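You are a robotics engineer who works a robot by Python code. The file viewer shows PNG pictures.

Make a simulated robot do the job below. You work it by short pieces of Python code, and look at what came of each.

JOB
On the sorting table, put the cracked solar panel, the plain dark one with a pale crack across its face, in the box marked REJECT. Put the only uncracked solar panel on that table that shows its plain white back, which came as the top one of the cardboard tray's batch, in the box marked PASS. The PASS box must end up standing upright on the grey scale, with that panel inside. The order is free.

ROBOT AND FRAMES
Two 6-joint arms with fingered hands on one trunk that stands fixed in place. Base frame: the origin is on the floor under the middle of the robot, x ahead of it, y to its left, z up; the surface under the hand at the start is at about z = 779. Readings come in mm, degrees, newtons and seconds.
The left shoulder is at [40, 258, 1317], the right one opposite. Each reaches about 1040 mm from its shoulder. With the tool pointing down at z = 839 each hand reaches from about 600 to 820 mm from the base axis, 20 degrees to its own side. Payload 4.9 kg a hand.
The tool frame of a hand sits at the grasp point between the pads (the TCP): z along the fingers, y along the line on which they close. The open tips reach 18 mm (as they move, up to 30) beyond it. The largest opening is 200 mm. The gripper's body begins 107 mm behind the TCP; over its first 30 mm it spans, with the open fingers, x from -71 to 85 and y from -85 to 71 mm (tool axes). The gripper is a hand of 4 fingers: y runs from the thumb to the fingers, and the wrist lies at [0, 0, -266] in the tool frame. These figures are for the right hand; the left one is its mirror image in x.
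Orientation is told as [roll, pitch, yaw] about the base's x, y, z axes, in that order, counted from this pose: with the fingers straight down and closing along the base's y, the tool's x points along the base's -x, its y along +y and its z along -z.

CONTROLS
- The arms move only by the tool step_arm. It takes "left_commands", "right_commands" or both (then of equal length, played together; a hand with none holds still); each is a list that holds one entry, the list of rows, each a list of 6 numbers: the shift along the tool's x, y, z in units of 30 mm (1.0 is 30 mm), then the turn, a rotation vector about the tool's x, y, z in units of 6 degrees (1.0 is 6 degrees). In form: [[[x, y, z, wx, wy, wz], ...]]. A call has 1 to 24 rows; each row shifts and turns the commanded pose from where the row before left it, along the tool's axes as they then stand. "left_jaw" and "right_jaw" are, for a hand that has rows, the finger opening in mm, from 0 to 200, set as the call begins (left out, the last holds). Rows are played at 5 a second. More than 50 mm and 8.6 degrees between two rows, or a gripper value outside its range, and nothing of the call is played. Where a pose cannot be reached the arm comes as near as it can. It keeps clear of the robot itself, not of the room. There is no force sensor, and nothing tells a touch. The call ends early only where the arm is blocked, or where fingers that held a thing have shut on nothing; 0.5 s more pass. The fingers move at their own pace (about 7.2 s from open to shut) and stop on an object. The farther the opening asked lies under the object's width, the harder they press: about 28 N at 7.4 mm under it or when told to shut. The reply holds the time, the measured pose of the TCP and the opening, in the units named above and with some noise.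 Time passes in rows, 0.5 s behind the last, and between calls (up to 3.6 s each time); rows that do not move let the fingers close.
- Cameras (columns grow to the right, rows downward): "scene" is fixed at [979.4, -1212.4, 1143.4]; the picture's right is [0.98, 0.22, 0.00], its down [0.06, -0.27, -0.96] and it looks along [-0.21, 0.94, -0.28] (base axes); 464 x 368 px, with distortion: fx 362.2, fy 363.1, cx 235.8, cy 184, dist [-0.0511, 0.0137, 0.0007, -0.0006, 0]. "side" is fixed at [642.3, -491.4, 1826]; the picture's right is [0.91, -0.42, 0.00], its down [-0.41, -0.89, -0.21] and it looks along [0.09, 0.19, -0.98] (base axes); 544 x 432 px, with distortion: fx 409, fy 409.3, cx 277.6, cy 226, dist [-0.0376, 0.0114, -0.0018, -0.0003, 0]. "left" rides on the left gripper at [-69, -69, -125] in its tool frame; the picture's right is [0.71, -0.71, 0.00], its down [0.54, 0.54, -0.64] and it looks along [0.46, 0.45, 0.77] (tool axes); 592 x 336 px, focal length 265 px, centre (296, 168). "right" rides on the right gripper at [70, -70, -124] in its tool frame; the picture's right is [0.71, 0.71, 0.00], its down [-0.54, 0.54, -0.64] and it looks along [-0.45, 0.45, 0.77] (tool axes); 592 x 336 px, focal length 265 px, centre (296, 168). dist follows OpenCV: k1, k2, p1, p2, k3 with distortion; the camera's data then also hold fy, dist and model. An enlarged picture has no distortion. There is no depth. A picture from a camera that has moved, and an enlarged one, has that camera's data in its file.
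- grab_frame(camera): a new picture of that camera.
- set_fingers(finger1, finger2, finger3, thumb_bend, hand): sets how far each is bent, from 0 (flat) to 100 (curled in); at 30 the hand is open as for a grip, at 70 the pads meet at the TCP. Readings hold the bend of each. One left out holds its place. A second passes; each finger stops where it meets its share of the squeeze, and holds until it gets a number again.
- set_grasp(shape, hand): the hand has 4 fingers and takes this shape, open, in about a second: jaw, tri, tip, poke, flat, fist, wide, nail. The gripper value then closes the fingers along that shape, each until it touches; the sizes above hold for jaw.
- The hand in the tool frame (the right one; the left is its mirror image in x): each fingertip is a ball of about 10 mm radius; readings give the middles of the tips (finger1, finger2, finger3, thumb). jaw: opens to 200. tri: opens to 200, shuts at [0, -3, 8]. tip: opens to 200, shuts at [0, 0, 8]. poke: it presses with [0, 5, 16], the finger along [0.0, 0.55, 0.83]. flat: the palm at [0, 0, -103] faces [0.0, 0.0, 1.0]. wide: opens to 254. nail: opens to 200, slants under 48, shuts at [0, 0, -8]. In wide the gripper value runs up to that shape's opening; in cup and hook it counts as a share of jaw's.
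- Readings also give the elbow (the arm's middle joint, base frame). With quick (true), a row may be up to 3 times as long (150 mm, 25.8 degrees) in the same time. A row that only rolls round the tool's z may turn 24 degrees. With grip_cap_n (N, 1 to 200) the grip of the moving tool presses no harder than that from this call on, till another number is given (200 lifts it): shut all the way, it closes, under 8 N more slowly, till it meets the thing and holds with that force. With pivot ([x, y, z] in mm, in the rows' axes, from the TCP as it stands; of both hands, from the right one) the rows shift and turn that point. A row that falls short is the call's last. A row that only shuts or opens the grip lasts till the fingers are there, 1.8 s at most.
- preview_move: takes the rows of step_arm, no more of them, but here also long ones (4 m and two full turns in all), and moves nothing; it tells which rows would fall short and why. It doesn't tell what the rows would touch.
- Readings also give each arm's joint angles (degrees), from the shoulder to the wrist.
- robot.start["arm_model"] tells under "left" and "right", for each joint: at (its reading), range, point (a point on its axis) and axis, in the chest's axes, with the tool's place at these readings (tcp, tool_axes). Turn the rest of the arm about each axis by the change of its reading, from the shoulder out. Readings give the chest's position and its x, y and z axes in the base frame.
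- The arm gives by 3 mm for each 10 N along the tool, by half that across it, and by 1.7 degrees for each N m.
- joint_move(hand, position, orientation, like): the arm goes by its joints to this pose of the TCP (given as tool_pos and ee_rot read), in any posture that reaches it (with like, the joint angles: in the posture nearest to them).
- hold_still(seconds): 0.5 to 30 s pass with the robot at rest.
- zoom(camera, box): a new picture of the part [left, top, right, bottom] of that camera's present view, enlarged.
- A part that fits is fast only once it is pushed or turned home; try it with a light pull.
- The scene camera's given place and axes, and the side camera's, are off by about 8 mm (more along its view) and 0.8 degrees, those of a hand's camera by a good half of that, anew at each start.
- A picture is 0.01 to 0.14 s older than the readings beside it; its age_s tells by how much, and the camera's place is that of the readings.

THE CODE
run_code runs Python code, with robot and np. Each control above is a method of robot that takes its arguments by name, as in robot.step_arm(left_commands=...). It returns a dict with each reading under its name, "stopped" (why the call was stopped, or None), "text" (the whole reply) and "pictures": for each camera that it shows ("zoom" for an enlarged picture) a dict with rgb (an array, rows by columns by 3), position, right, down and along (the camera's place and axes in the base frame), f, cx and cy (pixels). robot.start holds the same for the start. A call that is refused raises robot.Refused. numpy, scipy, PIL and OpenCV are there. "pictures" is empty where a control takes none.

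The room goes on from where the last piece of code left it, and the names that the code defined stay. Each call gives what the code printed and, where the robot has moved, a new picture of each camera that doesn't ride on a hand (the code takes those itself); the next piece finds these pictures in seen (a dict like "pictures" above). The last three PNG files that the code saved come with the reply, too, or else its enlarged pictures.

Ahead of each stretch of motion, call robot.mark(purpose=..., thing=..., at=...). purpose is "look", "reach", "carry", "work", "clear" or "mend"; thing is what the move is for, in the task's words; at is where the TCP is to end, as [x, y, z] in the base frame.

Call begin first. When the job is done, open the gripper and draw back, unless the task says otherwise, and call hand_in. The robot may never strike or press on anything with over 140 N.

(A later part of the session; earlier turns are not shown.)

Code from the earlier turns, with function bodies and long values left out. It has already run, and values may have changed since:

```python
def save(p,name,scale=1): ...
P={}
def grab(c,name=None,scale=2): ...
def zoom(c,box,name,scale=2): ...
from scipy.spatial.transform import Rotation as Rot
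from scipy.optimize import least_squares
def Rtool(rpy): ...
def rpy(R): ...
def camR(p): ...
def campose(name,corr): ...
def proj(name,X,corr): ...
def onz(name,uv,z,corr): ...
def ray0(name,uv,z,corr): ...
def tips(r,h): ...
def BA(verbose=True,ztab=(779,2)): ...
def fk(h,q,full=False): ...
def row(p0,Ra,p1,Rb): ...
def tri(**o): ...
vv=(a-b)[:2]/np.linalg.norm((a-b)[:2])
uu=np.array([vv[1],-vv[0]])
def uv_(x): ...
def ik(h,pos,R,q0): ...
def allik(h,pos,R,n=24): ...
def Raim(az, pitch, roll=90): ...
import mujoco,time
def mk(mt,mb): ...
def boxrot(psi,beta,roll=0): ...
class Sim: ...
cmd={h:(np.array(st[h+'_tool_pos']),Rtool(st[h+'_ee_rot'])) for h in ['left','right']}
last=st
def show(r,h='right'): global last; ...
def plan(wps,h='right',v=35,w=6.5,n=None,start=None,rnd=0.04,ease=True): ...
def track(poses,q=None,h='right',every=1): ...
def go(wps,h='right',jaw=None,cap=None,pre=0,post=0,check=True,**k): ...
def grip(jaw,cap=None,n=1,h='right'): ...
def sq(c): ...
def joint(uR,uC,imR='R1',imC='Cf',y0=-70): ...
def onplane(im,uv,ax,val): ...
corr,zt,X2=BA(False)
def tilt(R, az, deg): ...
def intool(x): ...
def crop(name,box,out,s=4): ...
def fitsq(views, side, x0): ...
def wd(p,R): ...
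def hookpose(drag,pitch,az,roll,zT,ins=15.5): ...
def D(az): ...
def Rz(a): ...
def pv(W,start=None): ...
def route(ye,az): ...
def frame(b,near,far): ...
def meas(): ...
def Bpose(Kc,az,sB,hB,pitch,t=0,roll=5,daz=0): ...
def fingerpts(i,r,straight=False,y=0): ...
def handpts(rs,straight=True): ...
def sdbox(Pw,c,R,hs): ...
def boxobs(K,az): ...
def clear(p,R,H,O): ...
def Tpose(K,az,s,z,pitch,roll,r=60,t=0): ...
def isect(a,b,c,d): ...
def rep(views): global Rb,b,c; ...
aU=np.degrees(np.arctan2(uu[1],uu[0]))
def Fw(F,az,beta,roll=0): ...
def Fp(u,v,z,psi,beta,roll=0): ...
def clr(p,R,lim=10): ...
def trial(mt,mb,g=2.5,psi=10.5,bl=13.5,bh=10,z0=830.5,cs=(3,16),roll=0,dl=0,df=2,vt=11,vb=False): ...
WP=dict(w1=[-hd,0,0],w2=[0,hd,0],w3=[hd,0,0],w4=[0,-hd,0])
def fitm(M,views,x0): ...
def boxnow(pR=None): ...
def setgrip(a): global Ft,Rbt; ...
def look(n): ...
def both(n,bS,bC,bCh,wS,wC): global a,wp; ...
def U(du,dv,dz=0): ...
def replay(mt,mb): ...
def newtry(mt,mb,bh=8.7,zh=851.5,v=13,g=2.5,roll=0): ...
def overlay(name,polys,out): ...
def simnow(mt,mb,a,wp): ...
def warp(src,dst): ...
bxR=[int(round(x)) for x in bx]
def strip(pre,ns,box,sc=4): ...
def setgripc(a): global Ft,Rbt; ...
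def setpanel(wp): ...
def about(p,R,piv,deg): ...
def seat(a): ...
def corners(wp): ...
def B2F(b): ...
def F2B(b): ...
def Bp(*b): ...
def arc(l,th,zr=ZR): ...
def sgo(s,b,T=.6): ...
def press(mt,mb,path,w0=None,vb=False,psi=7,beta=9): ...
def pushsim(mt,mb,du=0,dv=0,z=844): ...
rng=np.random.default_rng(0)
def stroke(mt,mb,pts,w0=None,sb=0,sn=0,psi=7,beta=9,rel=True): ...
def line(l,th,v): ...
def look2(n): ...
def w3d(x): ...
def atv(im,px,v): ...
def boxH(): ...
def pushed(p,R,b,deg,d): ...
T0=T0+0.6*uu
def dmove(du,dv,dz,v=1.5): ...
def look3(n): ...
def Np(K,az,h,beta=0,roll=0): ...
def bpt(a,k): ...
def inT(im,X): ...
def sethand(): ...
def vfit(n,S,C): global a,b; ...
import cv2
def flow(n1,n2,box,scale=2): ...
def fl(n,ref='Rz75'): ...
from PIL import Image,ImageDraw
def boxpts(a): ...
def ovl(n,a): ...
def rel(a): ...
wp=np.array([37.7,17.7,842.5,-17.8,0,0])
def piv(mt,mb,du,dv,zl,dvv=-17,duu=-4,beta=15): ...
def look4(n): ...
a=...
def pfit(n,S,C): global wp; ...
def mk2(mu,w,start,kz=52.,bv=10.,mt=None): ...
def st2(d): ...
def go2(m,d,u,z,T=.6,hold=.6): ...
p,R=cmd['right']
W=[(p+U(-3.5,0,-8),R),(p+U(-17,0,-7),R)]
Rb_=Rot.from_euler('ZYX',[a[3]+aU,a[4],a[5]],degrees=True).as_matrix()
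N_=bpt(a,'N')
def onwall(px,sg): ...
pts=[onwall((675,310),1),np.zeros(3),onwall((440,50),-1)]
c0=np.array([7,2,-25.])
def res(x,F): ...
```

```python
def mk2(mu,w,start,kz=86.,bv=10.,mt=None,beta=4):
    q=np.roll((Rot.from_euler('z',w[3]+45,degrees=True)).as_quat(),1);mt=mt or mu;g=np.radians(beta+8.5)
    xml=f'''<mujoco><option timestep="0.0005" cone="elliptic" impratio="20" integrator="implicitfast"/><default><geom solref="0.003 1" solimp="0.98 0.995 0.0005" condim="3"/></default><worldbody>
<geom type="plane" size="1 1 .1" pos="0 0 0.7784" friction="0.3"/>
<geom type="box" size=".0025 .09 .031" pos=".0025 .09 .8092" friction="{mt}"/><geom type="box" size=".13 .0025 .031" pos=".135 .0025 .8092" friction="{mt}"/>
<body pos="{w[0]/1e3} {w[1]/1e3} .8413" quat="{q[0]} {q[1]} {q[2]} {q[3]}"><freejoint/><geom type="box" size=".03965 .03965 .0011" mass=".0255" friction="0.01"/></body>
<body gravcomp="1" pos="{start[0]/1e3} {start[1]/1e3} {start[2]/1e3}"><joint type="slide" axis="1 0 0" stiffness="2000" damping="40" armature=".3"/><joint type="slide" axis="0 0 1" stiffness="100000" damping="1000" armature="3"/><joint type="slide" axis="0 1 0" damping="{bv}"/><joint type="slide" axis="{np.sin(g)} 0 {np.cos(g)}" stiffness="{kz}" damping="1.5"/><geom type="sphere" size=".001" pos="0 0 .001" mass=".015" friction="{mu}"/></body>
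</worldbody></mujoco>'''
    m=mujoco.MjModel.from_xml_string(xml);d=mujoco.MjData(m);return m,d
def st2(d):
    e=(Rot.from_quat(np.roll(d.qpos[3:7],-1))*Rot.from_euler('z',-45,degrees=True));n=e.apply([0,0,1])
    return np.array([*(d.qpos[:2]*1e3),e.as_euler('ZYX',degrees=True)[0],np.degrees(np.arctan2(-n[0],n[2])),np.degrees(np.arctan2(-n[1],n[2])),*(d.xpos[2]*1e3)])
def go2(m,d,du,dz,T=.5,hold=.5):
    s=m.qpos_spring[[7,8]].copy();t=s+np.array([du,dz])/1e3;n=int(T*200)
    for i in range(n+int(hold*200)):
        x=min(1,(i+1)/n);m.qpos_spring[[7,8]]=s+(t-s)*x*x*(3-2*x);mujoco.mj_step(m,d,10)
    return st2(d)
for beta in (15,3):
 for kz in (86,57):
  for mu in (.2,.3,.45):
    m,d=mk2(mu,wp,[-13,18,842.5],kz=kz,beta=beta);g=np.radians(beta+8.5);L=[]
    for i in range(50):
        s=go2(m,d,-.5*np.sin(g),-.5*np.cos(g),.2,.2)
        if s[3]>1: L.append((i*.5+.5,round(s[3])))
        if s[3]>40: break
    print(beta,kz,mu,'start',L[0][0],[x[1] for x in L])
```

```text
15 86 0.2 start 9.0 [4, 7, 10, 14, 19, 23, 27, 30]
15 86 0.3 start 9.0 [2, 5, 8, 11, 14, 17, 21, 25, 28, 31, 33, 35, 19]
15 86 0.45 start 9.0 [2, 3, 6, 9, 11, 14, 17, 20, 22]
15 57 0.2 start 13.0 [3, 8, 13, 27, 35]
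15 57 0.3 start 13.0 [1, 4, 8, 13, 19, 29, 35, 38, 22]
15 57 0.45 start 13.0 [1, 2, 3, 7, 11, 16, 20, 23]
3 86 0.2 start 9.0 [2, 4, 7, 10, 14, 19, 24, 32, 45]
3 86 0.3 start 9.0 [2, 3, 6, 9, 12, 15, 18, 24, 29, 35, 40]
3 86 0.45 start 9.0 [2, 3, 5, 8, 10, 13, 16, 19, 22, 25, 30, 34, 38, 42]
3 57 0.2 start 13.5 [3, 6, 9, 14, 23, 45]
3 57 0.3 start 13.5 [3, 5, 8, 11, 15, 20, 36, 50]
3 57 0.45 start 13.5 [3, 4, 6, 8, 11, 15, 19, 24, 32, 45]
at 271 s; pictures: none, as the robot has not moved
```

```python
def trial(mu,kz,beta,l0,v0,tgt,sn,vb=False,bv=10.,lend=30):
    m,d=mk2(mu,wp,[-l0,v0,842.5],kz=kz,beta=beta,bv=bv);g=np.radians(beta+8.5);dep=0;er=0
    def mv(du,dz):
        nonlocal er
        e2=rng.normal()*sn;s=go2(m,d,du+(e2-er)*.4,dz+e2-er,.4,.5);er=e2;return s
    s=mv(-6*np.sin(g),-6*np.cos(g));dep=6*np.cos(g)
    while s[3]<3 and dep<25: s=mv(-1*np.sin(g),-1*np.cos(g));dep+=np.cos(g)
    l=-s[5];K=(dep-l*np.tan(np.radians(s[3])))*l/s[0]
    for i in range(30):
        l=-s[5];c=s[0];th=s[3]
        if vb: print('  ',s)
        if th>40 or c<0 or th<1: break
        if l>lend: break
        dx=0.12*l if th>tgt-5 else 0
        t2=min(tgt,th+6);dzv=-((l+dx)*np.tan(np.radians(th))-l*np.tan(np.radians(th)))-.5*l*np.radians(t2-th);un=K*(c/l-(c-dx)/(l+dx))
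        s=mv(min(-dx+un*np.tan(g),(dzv+un)*.42),dzv+un)
    if s[3]<40: s=go2(m,d,0,20,1.5,.5)
    return s
print(trial(.25,70,15,13,18,18,0,True))
for beta in (15,6):
 for tgt in (16,19):
  for kz in (86,57):
    print(beta,tgt,kz,[(mu,[tuple(np.round(trial(mu,kz,beta,13,18,tgt,.25)[:2]).astype(int).tolist()) for _ in range(3)]) for mu in (.18,.25,.3)])
```

```text
[ 38.4  10.2  -9.3   3.8  -0.  -13.4  18.  841.5]
   [ 37.8  10.2  -9.4   9.6  -0.  -14.   18.  840. ]
   [ 36.3  10.   -9.9  16.5  -0.  -14.9  18.1 838.1]
   [ 34.4   9.3 -11.1  17.2   0.  -16.7  18.3 837.4]
   [ 32.4   8.4 -12.6  17.5   0.  -18.7  18.7 836.7]
   [ 30.2   7.4 -14.1  17.6   0.  -20.9  19.1 835.9]
   [ 27.6   6.6 -15.6  17.7   0.  -23.4  19.5 835.1]
   [ 24.8   5.7 -17.1  17.7   0.  -26.2  20.  834.2]
   [ 21.8   4.5 -18.8   0.    0.  -30.1  20.1 831.2]
[ 22.1   3.2 -22.    0.    0.  -30.1  19.9 851.2]
15 16 86 [(0.18, [(-46, -35), (-14, -16), (-36, -30)]), (0.25, [(38, 10), (36, 9), (36, 10)]), (0.3, [(38, 10), (37, 10), (36, 10)])]
15 16 57 [(0.18, [(-37, -27), (-34, -28), (-43, -26)]), (0.25, [(34, 7), (32, 5), (36, 10)]), (0.3, [(38, 10), (36, 10), (36, 8)])]
15 19 86 [(0.18, [(-37, -27), (-19, -20), (-37, -27)]), (0.25, [(33, 9), (26, -45), (34, -55)]), (0.3, [(36, 10), (36, 10), (36, 10)])]
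15 19 57 [(0.18, [(-41, -25), (-53, -24), (-69, -21)]), (0.25, [(19, -42), (32, 7), (-37, -21)]), (0.3, [(31, 6), (31, 6), (33, 7)])]
6 16 86 [(0.18, [(-38, -29), (-36, -30), (-36, -29)]), (0.25, [(38, 10), (21, 8), (21, 7)]), (0.3, [(37, 10), (37, 10), (37, 10)])]
6 16 57 [(0.18, [(-46, -26), (-52, -26), (-45, -27)]), (0.25, [(35, 7), (28, 8), (35, 8)]), (0.3, [(37, 10), (37, 10), (38, 10)])]
6 19 86 [(0.18, [(-37, -26), (-37, -26), (-37, -26)]), (0.25, [(18, 3), (-45, -38), (21, 6)]), (0.3, [(33, 8), (37, 10), (37, 10)])]
6 19 57 [(0.18, [(-25, -17), (-52, -25), (-43, -27)]), (0.25, [(-14, -17), (-39, -21), (-33, -30)]), (0.3, [(33, 5), (38, 10), (33, 9)])]
at 271 s; pictures: none, as the robot has not moved
```

```python
import time
def slide(s): t=np.radians(s[3]);return (s[0]+1.1*np.sin(t))/np.cos(t)
def trial(mu,kz,beta,l0,v0,sn,vb=False,bv=10.,gain=4,eps=0,w=None):
    w=wp if w is None else w
    m,d=mk2(mu,w,[-l0,v0,842.5],kz=kz,beta=beta,bv=bv);g=np.radians(beta+8.5);dep=0;er=0;m.jnt_axis[3]=[0,np.cos(np.radians(eps)),-np.sin(np.radians(eps))]
    def mv(du,dz):
        nonlocal er,dep
        dep-=dz;e2=rng.normal()*sn;s=go2(m,d,du+(e2-er)*.4,dz+e2-er,.3,.4);er=e2
        if vb: print('  ',np.round([du,dz],2),s,round(slide(s),1))
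        return s
    s=mv(-6*.42,-6);c0=slide(s)
    while s[3]<2 and dep<25: s=mv(-.7*.42,-.7)
    l=-s[5];K=(dep-l*np.tan(np.radians(s[3])))*l/s[0];tg=None;mx=0
    for i in range(30):
        l=-s[5];c=slide(s);th=s[3];mx=max(mx,th)
        if th>30 or th<1 or c<c0-gain or s[1]<6: break
        if tg is None and c<c0-.35: tg=th-(c0-c)/.14+2.5
        if tg is not None and th>tg+5: break
        dx=0 if tg is None else .08*l
        dth=(4 if th<6 else 2) if tg is None else tg-th
        dzv=-dx*np.tan(np.radians(th))-.5*l*np.radians(dth);un=K*(c/l-(c-dx)/(l+dx))
        s=mv(min(-dx+un*np.tan(g),(dzv+un)*.42),dzv+un)
    if s[3]<40: s=go2(m,d,0,20,1.5,.5)
    return s
print(trial(.25,70,10,12.5,17.5,0,True))
t0=time.time()
for beta in (10,):
 for l0 in (11.5,13):
  for kz in (86,57):
    print(beta,l0,kz,[(mu,[tuple(np.round(trial(mu,kz,beta,l0,17.5,.2,eps=rng.normal()+1)[:2]).astype(int).tolist()) for _ in range(5)]) for mu in (.18,.25,.33)])
print(time.time()-t0)
```

```text
   [-2.5 -6. ] [ 38.5  10.2  -9.3   0.   -0.  -13.   17.5 842.4] 38.5
   [-0.3 -0.7] [ 38.5  10.2  -9.3   0.   -0.  -13.1  17.5 842.4] 38.5
   [-0.3 -0.7] [ 38.5  10.2  -9.3   0.   -0.  -13.1  17.5 842.4] 38.5
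   [-0.3 -0.7] [ 38.5  10.2  -9.3   0.   -0.  -13.2  17.5 842.4] 38.5
   [-0.3 -0.7] [ 38.5  10.2  -9.3   0.   -0.  -13.2  17.5 842.4] 38.5
   [-0.3 -0.7] [ 38.5  10.2  -9.3   0.   -0.  -13.3  17.5 842.4] 38.5
   [-0.3 -0.7] [ 38.4  10.2  -9.3   3.    0.  -13.6  17.5 841.7] 38.5
   [-0.2 -0.5] [ 38.2  10.2  -9.3   5.8   0.  -13.9  17.5 841. ] 38.5
   [-0.2 -0.5] [ 37.8  10.2  -9.4   9.2   0.  -14.2  17.5 840.1] 38.5
   [-0.1 -0.2] [ 37.7  10.2  -9.4  10.5   0.  -14.4  17.5 839.8] 38.5
   [-0.1 -0.2] [ 37.3  10.2  -9.5  12.5   0.  -14.6  17.5 839.2] 38.5
   [-0.1 -0.2] [ 36.9  10.1  -9.6  14.5   0.  -14.8  17.5 838.7] 38.4
   [-0.1 -0.3] [ 35.5   9.6 -10.7  18.4  -0.  -15.3  17.7 837.5] 37.8
   [-0.9  0.8] [ 35.5   9.  -11.3  14.8   0.  -16.2  17.9 838.2] 37.0
   [-1.   0.4] [ 34.9   9.  -11.4  14.4   0.  -17.4  17.9 838. ] 36.3
   [-1.1  0.2] [ 34.3   8.6 -11.9  -0.    0.  -20.7  17.7 831.8] 34.3
[ 34.3   8.6 -11.9  -0.    0.  -20.7  17.7 851.8]
10 11.5 86 [(0.18, [(34, 19), (33, 9), (34, 6), (37, 10), (34, 11)]), (0.25, [(34, 7), (34, 13), (34, 12), (37, 11), (33, 8)]), (0.33, [(36, 14), (35, 9), (34, 15), (37, 11), (36, 14)])]
10 11.5 57 [(0.18, [(-60, -24), (34, 13), (34, 10), (31, 2), (35, 7)]), (0.25, [(36, 8), (34, 8), (37, 13), (35, 10), (34, 6)]), (0.33, [(35, 12), (33, 9), (37, 8), (37, 10), (35, 12)])]
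10 13 86 [(0.18, [(37, 14), (34, 9), (34, 12), (34, 11), (33, 12)]), (0.25, [(35, 9), (35, 14), (34, 10), (36, 13), (34, 9)]), (0.33, [(34, 13), (35, 10), (35, 12), (35, 12), (36, 14)])]
10 13 57 [(0.18, [(-37, -26), (35, 7), (37, 15), (35, 14), (36, 6)]), (0.25, [(36, 9), (35, 11), (35, 10), (36, 8), (37, 8)]), (0.33, [(36, 14), (35, 8), (37, 11), (34, 11), (36, 9)])]
24.541412591934204
at 271 s; pictures: none, as the robot has not moved
```

```python
setgripc(a);setpanel(wp)
ang=(0,11,-5)
W=[Bp(-45,15.5,822,-.3,16,-3.8),Bp(-38,16,855,0,13,-4.2),Bp(-3,17.5,861,0,11,-4.6),Bp(-10.5,17.5,847,*ang)]
rows,poses=plan(W,v=8,w=1.2,rnd=.02);print([clr(p,R,7) for p,R in poses],[round(wd(p,R)) for p,R in poses])
robot.mark(purpose='reach',thing='white-backed solar panel, with the PASS box corner',at=[float(x) for x in W[-1][0]])
go(W,v=8,w=1.2,rnd=.02);print(F2B(boxnow()))
look3(89)
```

```text
Ft [-25.5 -19.  182.9]
[{}, {}, {}, {}, {}, {}, {}, {}, {}, {}, {}, {}, {}, {}, {'panel/box': 5.0}] [735, 731, 726, 722, 718, 716, 714, 714, 721, 728, 735, 742, 743, 742, 742]
t 274.3 stop None pos [964.3, -290.3, 919.2] rot [-15.7, -73.8, 10.8] gap 40.5 bend [52.0, 65.0, 65.0, 63.0]
  q [42.6, 0.7, 0.0, 41.5, -22.9, -12.5, -63.9] tips [[43.7, 2.8, 21.3], [-0.5, 21.3, 9.0], [-20.5, -0.7, 10.6], [0.3, -27.8, 8.8]]
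  cmd [ 961.9 -291.2  919.6] [-14.8 -73.7   9.9]
   ["right joints allow a turn about the tool's z of: [240.0, -110.0]"]
[ -8.1  18.9 847.1   0.1  10.8  -5.2]
Rz89 (336, 592, 3) 523.0 258.5 233.1
S89 (435, 544, 3) 1987.9 -459.8 496.1
C89 (374, 464, 3) 2180.4 -660.7 59.4
at 274 s; pictures: scene, side, Rz89.png, S89.png, C89.png
```

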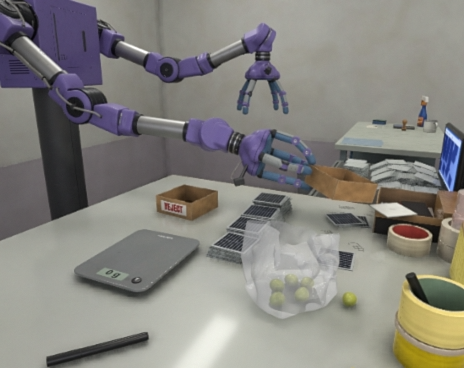

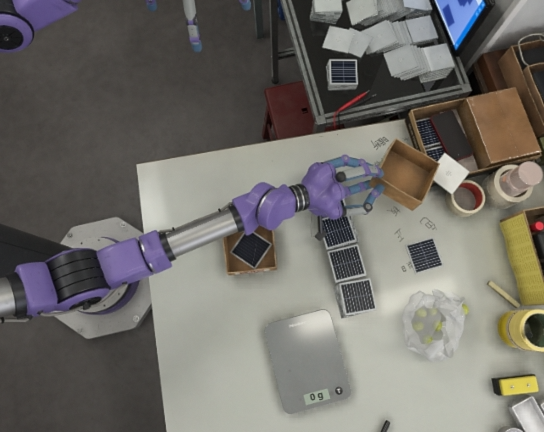

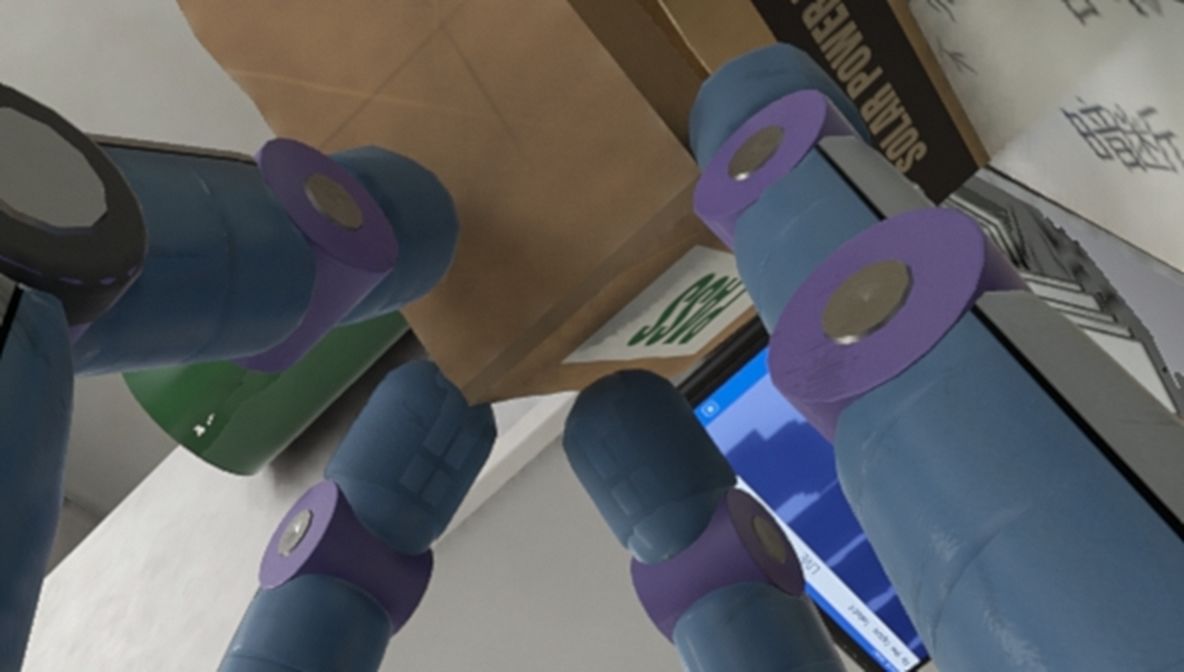

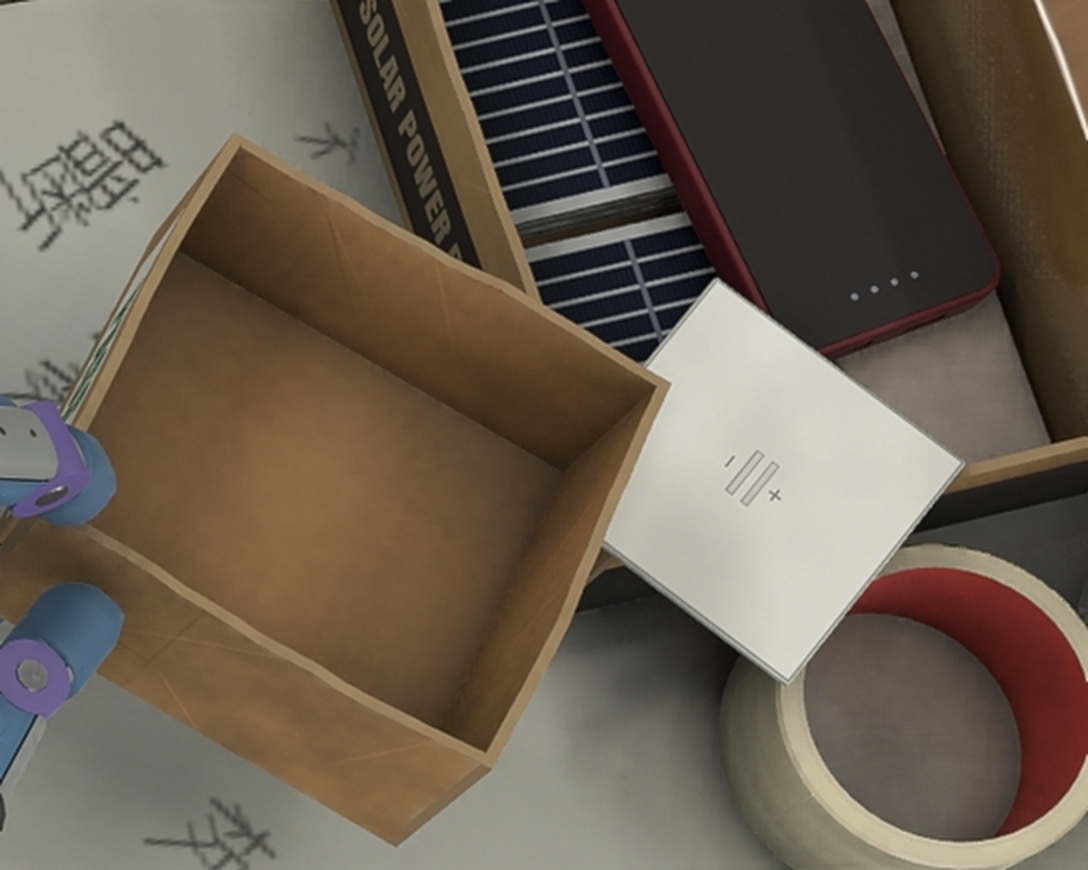

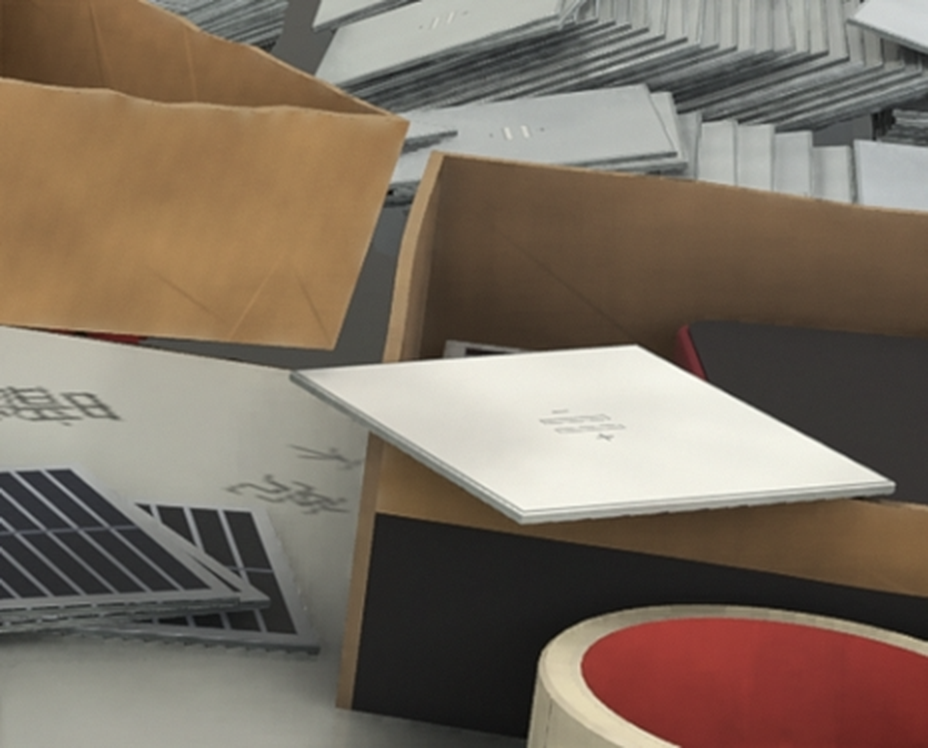

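```python
vfit(89,[(671,384),(236,133),(493,766),(397,847)],[(410,121),(333,350)]);rel(a)
from scipy.ndimage import map_coordinates,gaussian_filter
def projv(name,X):
    p=P[name];t,Rc=campose(name,corr);q=(np.asarray(X,float)-t)@Rc
    return np.stack([p['f']*q[...,0]/q[...,2]+p['cx'],p['f']*q[...,1]/q[...,2]+p['cy']],-1)
def wpts(w,M): return np.array([*(T0+w[0]*uu+w[1]*vv),w[2]])+Rot.from_euler('ZYX',[w[3]+aU,w[4],w[5]],degrees=True).apply(M)
WC=np.array([WP[k] for k in ('w1','w2','w3','w4')],float);ts=np.linspace(.06,.94,26)
EM=np.array([WC[i]+t*(WC[(i+1)%4]-WC[i]) for i in range(4) for t in ts]);EI=np.repeat(range(4),len(ts))
def enorm(n,w):
    c=projv(n,wpts(w,WC));d=np.roll(c,-1,0)-c;nn=np.stack([d[:,1],-d[:,0]],1);nn/=np.linalg.norm(nn,axis=1)[:,None]
    nn*=np.sign(np.sum(nn*(c-c.mean(0)),1))[:,None];return nn[EI]
def gray(n): return gaussian_filter(np.asarray(P[n]['rgb']).astype(float).min(2),.7)
def samp(G,x): return map_coordinates(G,[x[...,1],x[...,0]],order=1,mode='nearest')
def tipped(w,th,ds):
    R0=Rot.from_euler('ZYX',w[3:],degrees=True);Rt=Rot.from_euler('y',-th,degrees=True);o=np.array([0,0,839.9]);n=R0.apply([0,0,1]);ax=np.array([n[2],0,-n[0]])
    return np.array([*(o+Rt.apply(w[:3]-o+ds*ax)),*(Rt*R0).as_euler('ZYX',degrees=True)])
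def wstate(w):
    n=Rot.from_euler('ZYX',w[3:],degrees=True).apply([0,0,1]);th=np.arctan2(-n[0],n[2]);r=w[:3]-[0,0,839.9]
    return np.array([r[0]*np.cos(th)+r[2]*np.sin(th),w[1],w[3],np.degrees(th),np.degrees(np.arctan2(-n[1],n[2])),-r[0]*np.sin(th)+r[2]*np.cos(th)])
def wtrack(nS,nC,w,abox,draw=False,ths=range(-30,31,1),dss=np.arange(-8,2.1,.5)):
    G={n:gray(n) for n in (nS,nC)};hull={n:cv2.convexHull(projv(n,np.array(list(boxpts(abox).values()))).astype(np.float32)) for n in G} if abox is not None else None
    def vis(n,w): return np.array([cv2.pointPolygonTest(hull[n],(float(x),float(y)),True)<-9 for x,y in projv(n,wpts(w,EM))]) if hull else np.ones(len(EM),bool)
    V={n:vis(n,w) for n in G}
    def score(w):
        s=0
        for n in G:
            x=projv(n,wpts(w,EM));nn=enorm(n,w);s+=np.sum(np.clip(samp(G[n],x-2.5*nn)-samp(G[n],x+2.5*nn),-20,60)[V[n]])
        return s
    w=max((tipped(w,t,s) for t in ths for s in dss),key=score)
    for rad in (6,4,2.5,2.5):
        ob={}
        for n in G:
            x=projv(n,wpts(w,EM));nn=enorm(n,w);o=np.arange(-rad,rad+.01,.1);X=x[:,None]+o[None,:,None]*nn[:,None]
            gr=(samp(G[n],X-.6*nn[:,None])**2-samp(G[n],X+.6*nn[:,None])**2);k=gr.argmax(1);ok=vis(n,w)&(gr.max(1)>2500)&(k>0)&(k<len(o)-1)
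            ob[n]=(ok,X[np.arange(len(k)),k],nn)
        f=lambda w:np.concatenate([np.sum((projv(n,wpts(w,EM))-y)*nn,1)[ok] for n,(ok,y,nn) in ob.items()])
        r=least_squares(f,w,loss='cauchy',f_scale=.7);w=r.x
    if draw:
        for n,(ok,y,nn) in ob.items():
            im=Image.open(n+'.png').convert('RGB');d=ImageDraw.Draw(im)
            for q in y[ok]*2+.5: d.ellipse([q[0]-1.5,q[1]-1.5,q[0]+1.5,q[1]+1.5],fill='red')
            im.save(n+'o.png')
    return w,float(np.median(np.abs(r.fun))),len(r.fun)
np.set_printoptions(precision=2);t0=time.time()
for nS,nC,ab,w_ in [('S88','C88',None,wp),('S87','C87',None,wp),('S89','C89',a,tipped(wp,9,1.5))]:
    w,e,k=wtrack(nS,nC,w_,ab,nS=='S89');print(w,wstate(w),e,k)
print(time.time()-t0)
```

```text
box [ -0.1  24.5 896.4   0.6  10.9  -5.8] 1.8 vertex [ -9.5  19.4 847.6] [ -9.3  19.4 847.7]
[array([ 10.6,   4.2, -57.4]), array([ -0.3,  21.6, -12.4]), array([ 5. , -0.1,  7.3]), array([  4.4, -27.3, -13.4])] side gaps [np.float64(5.421159956336787), np.float64(6.212791792661154)]
N,Nb in tool [array([-12.8,  -0.1,   6.2]), array([37.1, -0.3,  9.9])] yaw,-rho,roll [-5.7 -4.2  0.2]
[ 37.86   9.83 842.86  -9.48   0.08  -0.51] [37.85  9.83 -9.48 -0.16 -0.49  3.07] 0.4802544039846759 206
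[ 38.3   11.05 844.5   -9.93   2.11  -1.28] [38.08 11.05 -9.93 -2.3  -0.89  6.14] 0.508273264577751 206
[ 38.14   9.64 842.85  -9.05   0.16  -0.54] [38.13  9.64 -9.05 -0.25 -0.51  3.11] 0.3774326828642096 181
3.567298412322998
at 274 s; pictures: S89o.png, C89o.png
```

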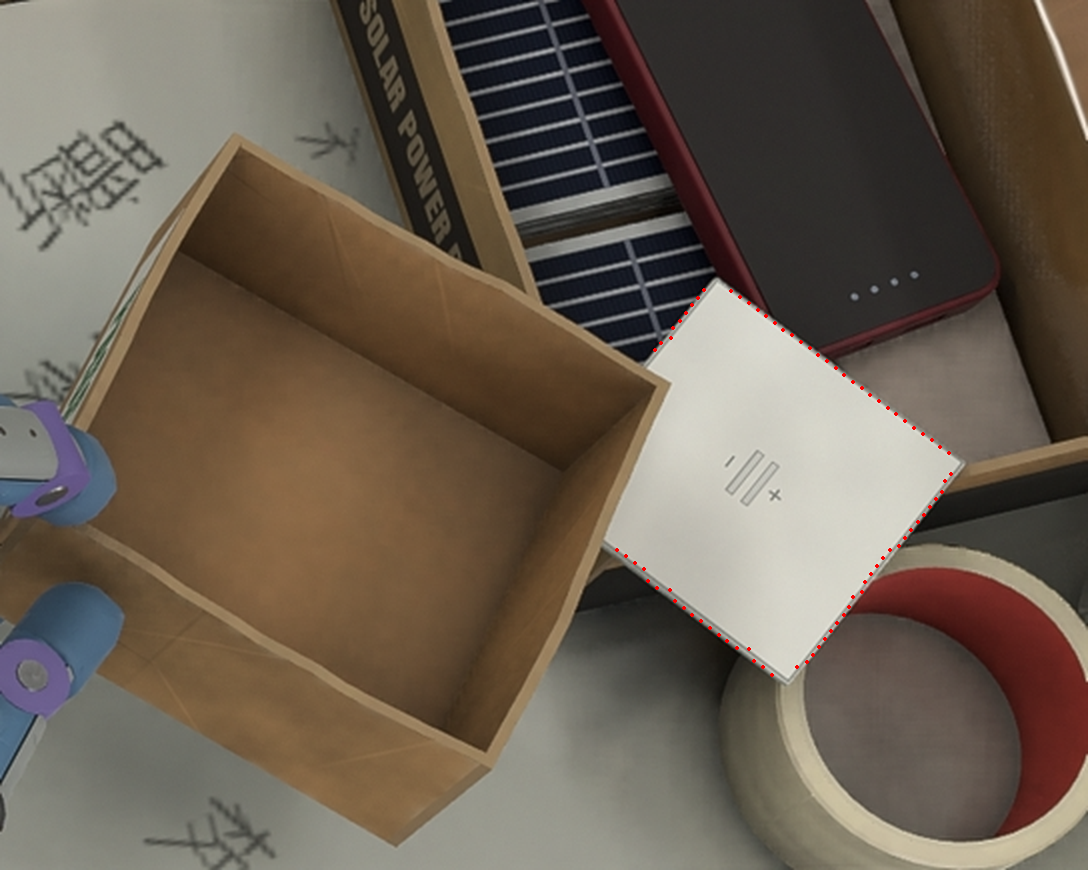

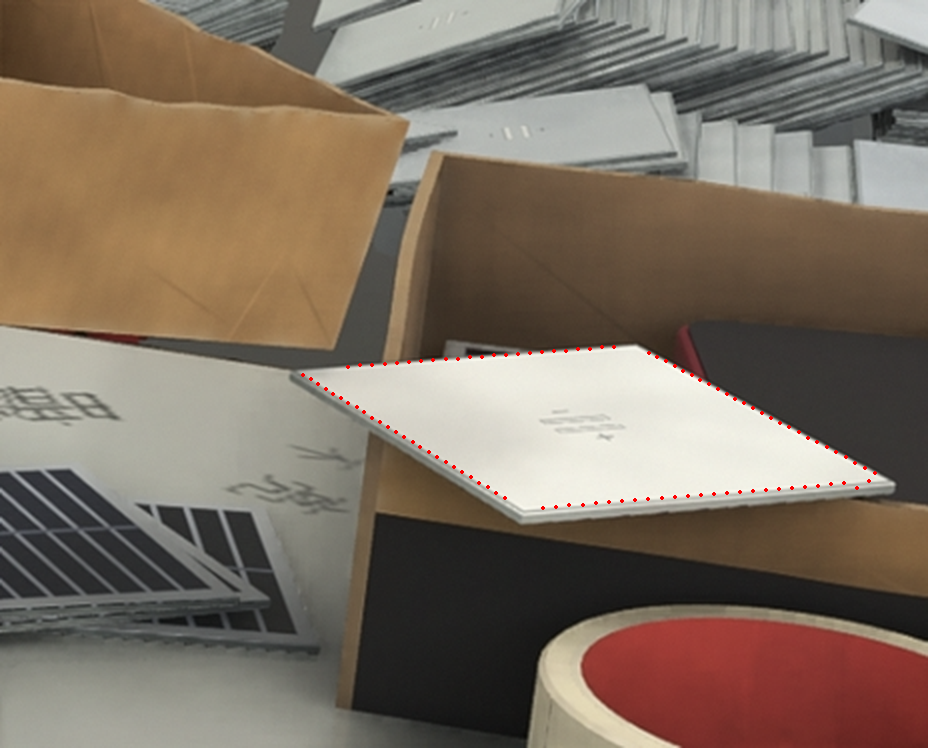

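```python
WC=np.array([WP[k] for k in ('w1','w2','w3','w4')],float)*78.5/79.3
EM=np.array([WC[i]+t*(WC[(i+1)%4]-WC[i]) for i in range(4) for t in ts])
for nS,nC,ab in [('S88','C88',None),('S89','C89',a)]:
    w,e,k=wtrack(nS,nC,wp,ab,ths=[0],dss=[0]);print(wstate(w),e,k)
def vtrack(nC,a):
    im=np.asarray(P[nC]['rgb']).astype(float);G=gaussian_filter(im[...,0]-im[...,2],.7);B_=boxpts(a);q={k:projv(nC,B_[k]) for k in ('F','Fb','Rb')};Ls=[]
    for k,ss in (('F',np.arange(8,34,2.)),('Rb',np.arange(8,70,3.))):
        d=q[k]-q['Fb'];d/=np.linalg.norm(d);nn=np.array([d[1],-d[0]]);nn*=np.sign(nn@(q['Fb']-(q['F']+q['Rb'])/2));o=np.arange(-20,20,.1)
        X=q['Fb']+ss[:,None,None]*d+o[None,:,None]*nn;gr=(samp(G,X-.8*nn)-samp(G,X+.8*nn)).mean(0);Ls.append((nn,nn@q['Fb']+o[gr.argmax()]))
    x=np.linalg.solve([l[0] for l in Ls],[l[1] for l in Ls]);return atv(nC,2*x,F2B(a)[1])
print(vtrack('C89',a));setgripc(a)
def qz(c,box,name):
    p=robot.zoom(camera=c,box=box)['pictures']['zoom'];P[name]=p;return p
LOG=[];wt=w.copy();nq=1000
bxS=[372,125,482,213];bxC=[345,175,420,235]
def obs():
    global wt,nq,vx,a
    nq+=1;qz('side',bxS,'S%d'%nq);qz('scene',bxC,'C%d'%nq)
    vx=vtrack('C%d'%nq,a);a=B2F([*vx,*a[3:]])
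    wt,e,k=wtrack('S%d'%nq,'C%d'%nq,wt,a);s=wstate(wt);bc=F2B(boxnow(cmd['right']))[:3]
    LOG.append((nq,last['time'],bc,vx.copy(),s));print(nq,last['time'],'cmd',bc,'vtx',vx[[0,2]],'c,v,yaw,tilt,side,h',s,round(e,2),k)
    if e>.8 or k<110: raise RuntimeError('track')
    return s
def step(du,dv,dz,n=1):
    p,R=cmd['right'];d=U(du,dv,dz);global last
    r=robot.step_arm(right_commands=[[[float(x) for x in R.T@d/30/n]+[0.,0.,0.]]*n]);cmd['right']=(p+d,R);last=r
    if r['stopped']: raise RuntimeError(r['stopped'])
def pics():
    zoom('right',bxR,'Rz%d'%nq)
    for c in 'SC': save(P[c+str(nq)],c+str(nq)+'.png',2)
robot.mark(purpose='work',thing='white-backed solar panel, tipped and drawn off the tray rim with the PASS box corner',at=[float(x) for x in cmd['right'][0]+U(-9,-1.3,-16)])
step(-4.6,-1.3,-10.5,5);s=obs();pics()
```

```text
[38.12 10.59 -9.17 -0.11 -0.24  2.74] 0.31837142346583325 195
[38.43  9.46 -9.11 -0.06 -0.24  3.  ] 0.17758652703218242 164
[ -9.52  19.41 847.62]
Ft [-26.53 -16.45 183.89]
1001 275.5 cmd [-14.09  18.11 837.08] vtx [-13.58 842.07] c,v,yaw,tilt,side,h [38.42  9.44 -9.12 -0.03 -0.24  2.94] 0.21 166
Rz1001 (336, 592, 3) 523.0 258.5 233.1
at 276 s; pictures: scene, side, Rz1001.png, S1001.png, C1001.png
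```

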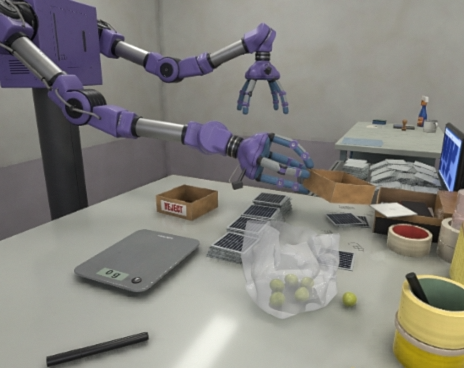

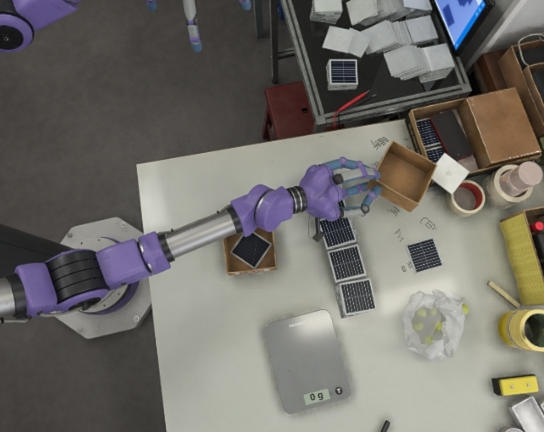

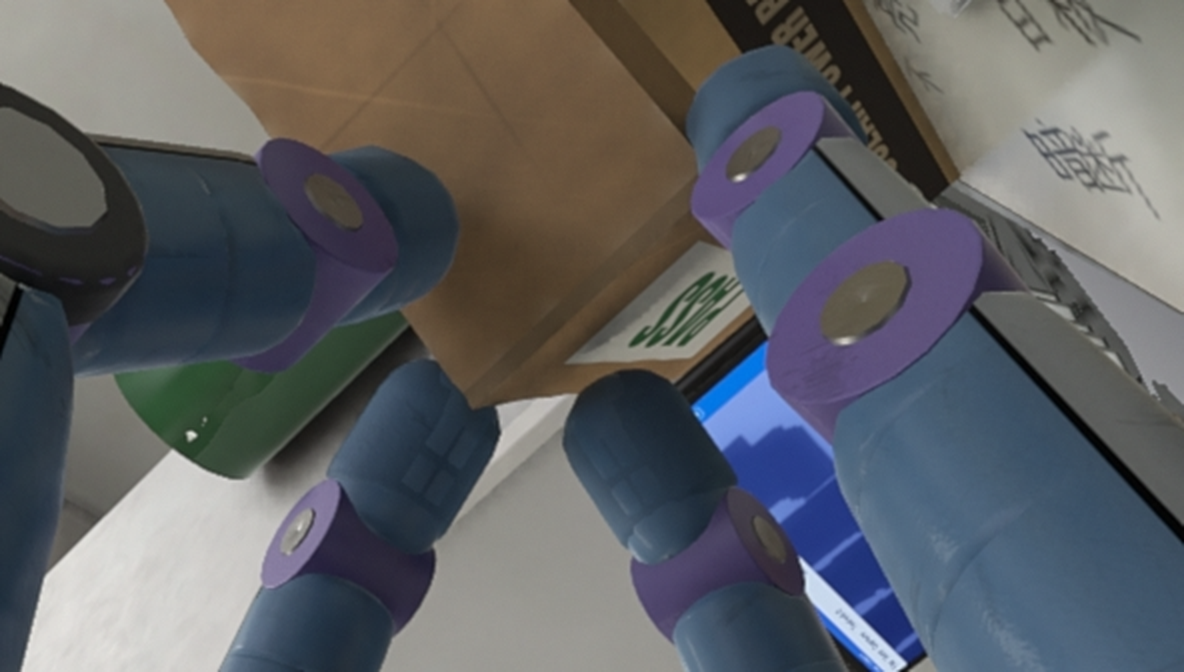

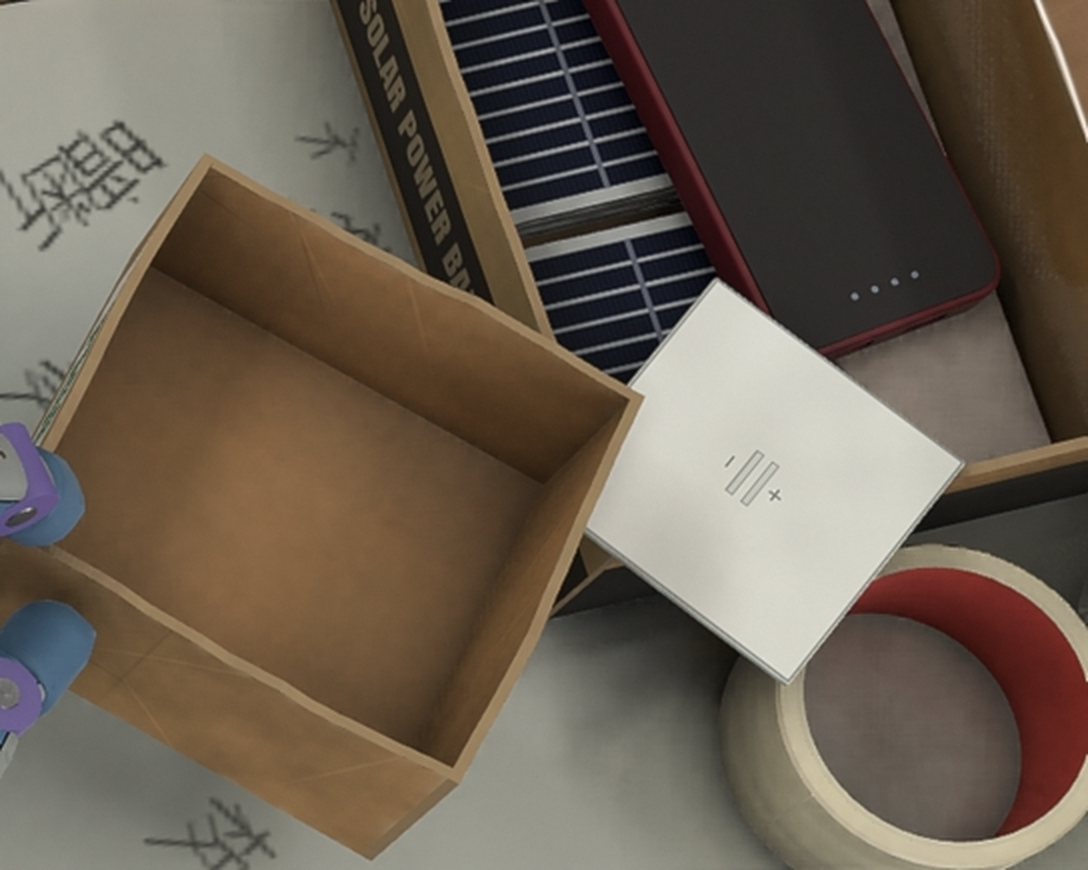

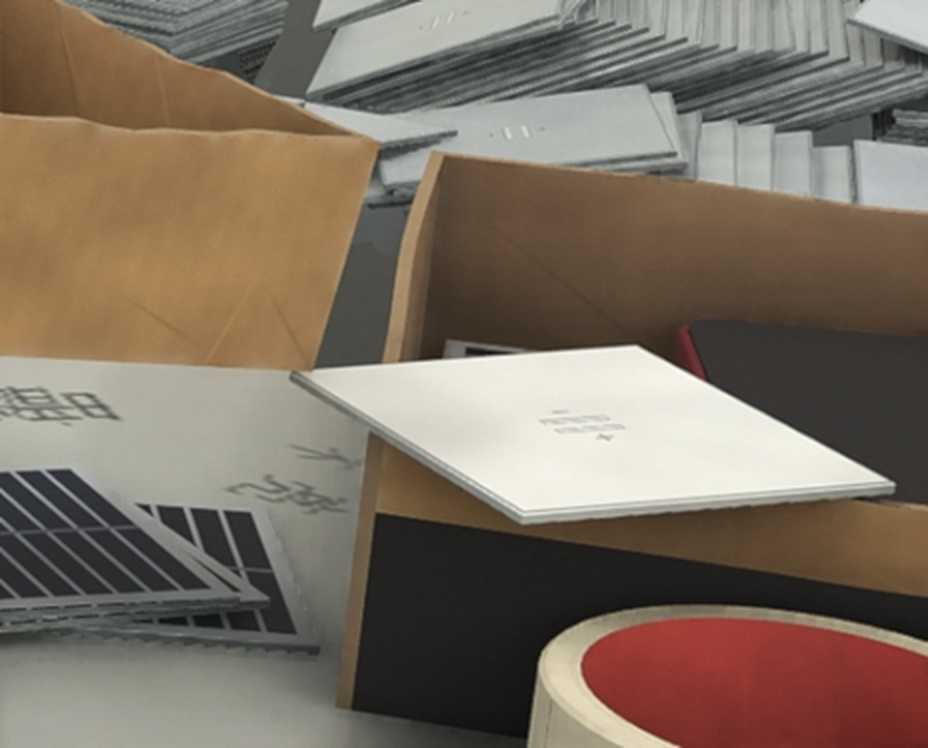

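```python
vfit(1001,[(646,397),(207,153),(460,782),(372,860)],[(380,142),(312,372)]);rel(a);show(last)
zoom('scene',[358,196,382,215],'Cv1');zoom('right',[240,0,340,60],'Rv1')
```

```text
box [ -5.19  24.12 891.55   0.65   9.01  -5.9 ] 1.0 vertex [-12.92  18.9  842.43] [-12.82  18.9  842.57]
[array([  9.96,   4.28, -55.47]), array([  0.41,  21.46, -10.08]), array([ 4.64, -0.21,  9.31]), array([  5.14, -27.4 , -11.33])] side gaps [np.float64(4.889430435147647), np.float64(5.742869958635195)]
N,Nb in tool [array([-10.47,   0.09,   5.39]), array([39.27, -0.4 , 10.47])] yaw,-rho,roll [-5.89 -5.85  0.05]
t 275.5 stop None pos [959.7, -289.8, 910.6] rot [-15.9, -74.0, 11.0] gap 40.3 bend [52.0, 65.0, 66.0, 63.0]
  q [41.8, 0.6, 0.0, 41.4, -25.8, -11.5, -61.6] tips [[43.7, 2.8, 21.3], [-0.5, 21.3, 9.0], [-20.2, -0.5, 9.0], [0.3, -27.8, 8.8]]
  cmd [ 957.15 -291.58  909.15] [-14.83 -73.71   9.87]
   ["right joints allow a turn about the tool's z of: [240.0, -110.0]"]
Cv1 (374, 464, 3) 5505.5 -1823.9 -141.2
Rv1 (336, 592, 3) 1484.1 329.6 940.8
at 276 s; pictures: Cv1.png, Rv1.png
```

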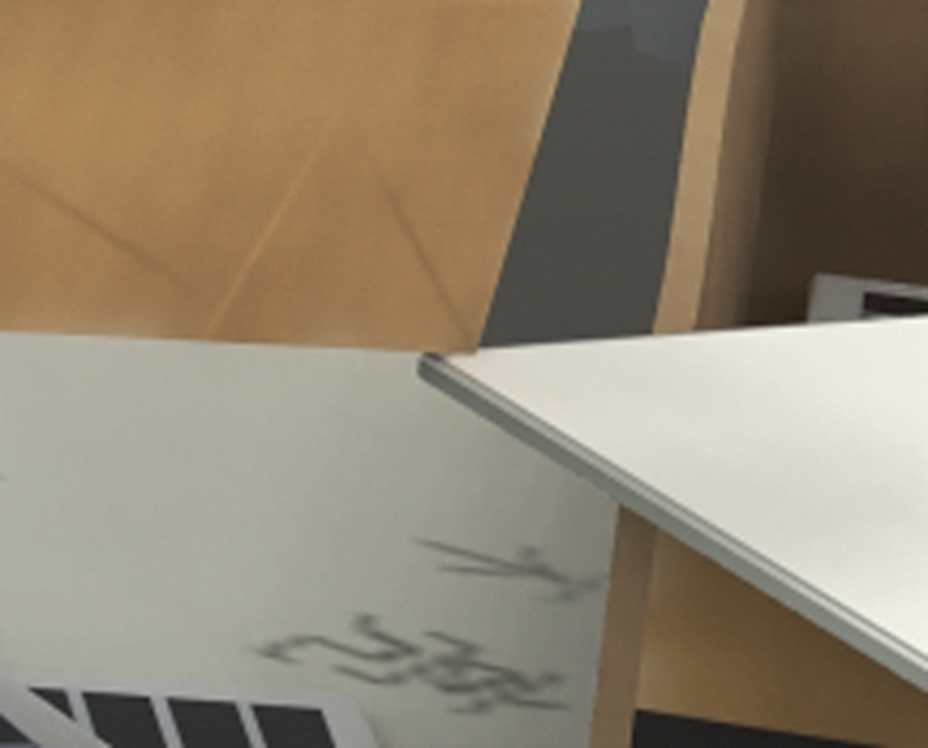

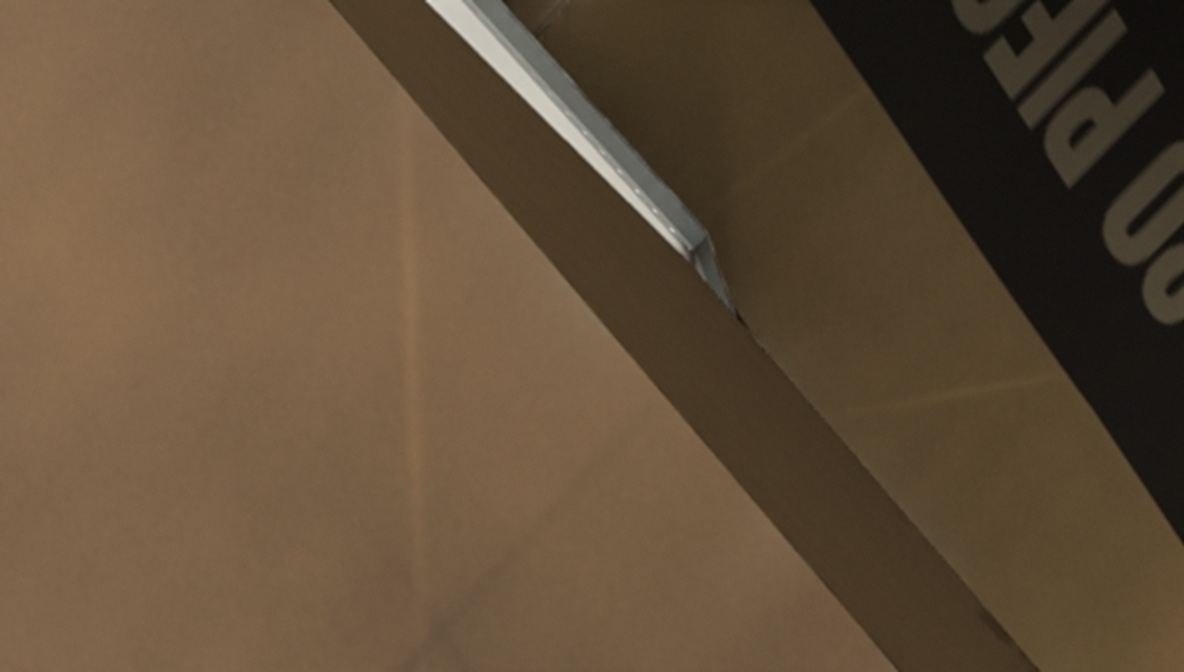

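```python
dep=lambda:842.3-F2B(boxnow(cmd['right']))[2]
while dep()<17:
    d=1.5 if dep()<6.5 else .8
    step(-.39*d,-.1*d,-d);a[4]-=d/3;s=obs()
    if s[3]>1.2 or vx[0]<-15.3: break
show(last);pics()
```

```text
1002 276.0 cmd [-14.67  17.96 835.58] vtx [-13.56 842.7 ] c,v,yaw,tilt,side,h [38.43  9.49 -9.12 -0.05 -0.25  2.96] 0.2 165
1003 276.3 cmd [-14.98  17.88 834.78] vtx [-13.25 842.71] c,v,yaw,tilt,side,h [38.53  9.45 -9.13 -0.04 -0.23  2.94] 0.2 165
1004 276.9 cmd [-15.3   17.8  833.98] vtx [-12.82 842.75] c,v,yaw,tilt,side,h [38.61  9.47 -9.12 -0.07 -0.23  2.94] 0.21 164
1005 277.6 cmd [-15.61  17.72 833.18] vtx [-13.31 842.81] c,v,yaw,tilt,side,h [38.61  9.49 -9.17 -0.05 -0.22  2.92] 0.2 163
1006 279.0 cmd [-15.92  17.64 832.38] vtx [-13.03 842.92] c,v,yaw,tilt,side,h [38.62  9.46 -9.21 -0.05 -0.22  2.95] 0.2 167
1007 279.4 cmd [-16.23  17.56 831.58] vtx [-12.79 842.93] c,v,yaw,tilt,side,h [38.68  9.39 -9.26 -0.03 -0.22  2.98] 0.2 169
1008 280.0 cmd [-16.54  17.48 830.78] vtx [-13.38 842.85] c,v,yaw,tilt,side,h [38.71  9.42 -9.28 -0.02 -0.23  2.97] 0.2 170
1009 280.7 cmd [-16.86  17.4  829.98] vtx [-13.52 843.  ] c,v,yaw,tilt,side,h [38.84  9.4  -9.28 -0.06 -0.22  2.97] 0.2 169
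1010 281.6 cmd [-17.17  17.32 829.18] vtx [-15.06 841.27] c,v,yaw,tilt,side,h [38.85  9.41 -9.3  -0.04 -0.24  3.  ] 0.2 166
1011 282.0 cmd [-17.48  17.24 828.38] vtx [-15.08 840.34] c,v,yaw,tilt,side,h [38.85  9.42 -9.29 -0.04 -0.24  3.  ] 0.2 166
1012 282.6 cmd [-17.79  17.16 827.58] vtx [-15.13 838.36] c,v,yaw,tilt,side,h [38.86  9.43 -9.3  -0.05 -0.24  3.  ] 0.2 165
1013 283.1 cmd [-18.1   17.08 826.78] vtx [-16.26 836.65] c,v,yaw,tilt,side,h [38.86  9.42 -9.31 -0.04 -0.24  3.  ] 0.2 167
t 283.1 stop None pos [954.9, -290.2, 896.9] rot [-15.8, -73.8, 10.8] gap 40.3 bend [52.0, 65.0, 66.0, 63.0]
  q [41.1, 0.7, 0.0, 40.9, -29.1, -10.4, -58.7] tips [[43.7, 2.8, 21.3], [-0.5, 21.3, 9.0], [-20.2, -0.5, 9.0], [0.3, -27.8, 8.8]]
  cmd [ 953.01 -291.78  898.85] [-14.83 -73.71   9.87]
   ["right joints allow a turn about the tool's z of: [230.0, -110.0]"]
Rz1013 (336, 592, 3) 523.0 258.5 233.1
at 283 s; pictures: scene, side, Rz1013.png, S1013.png, C1013.png
```

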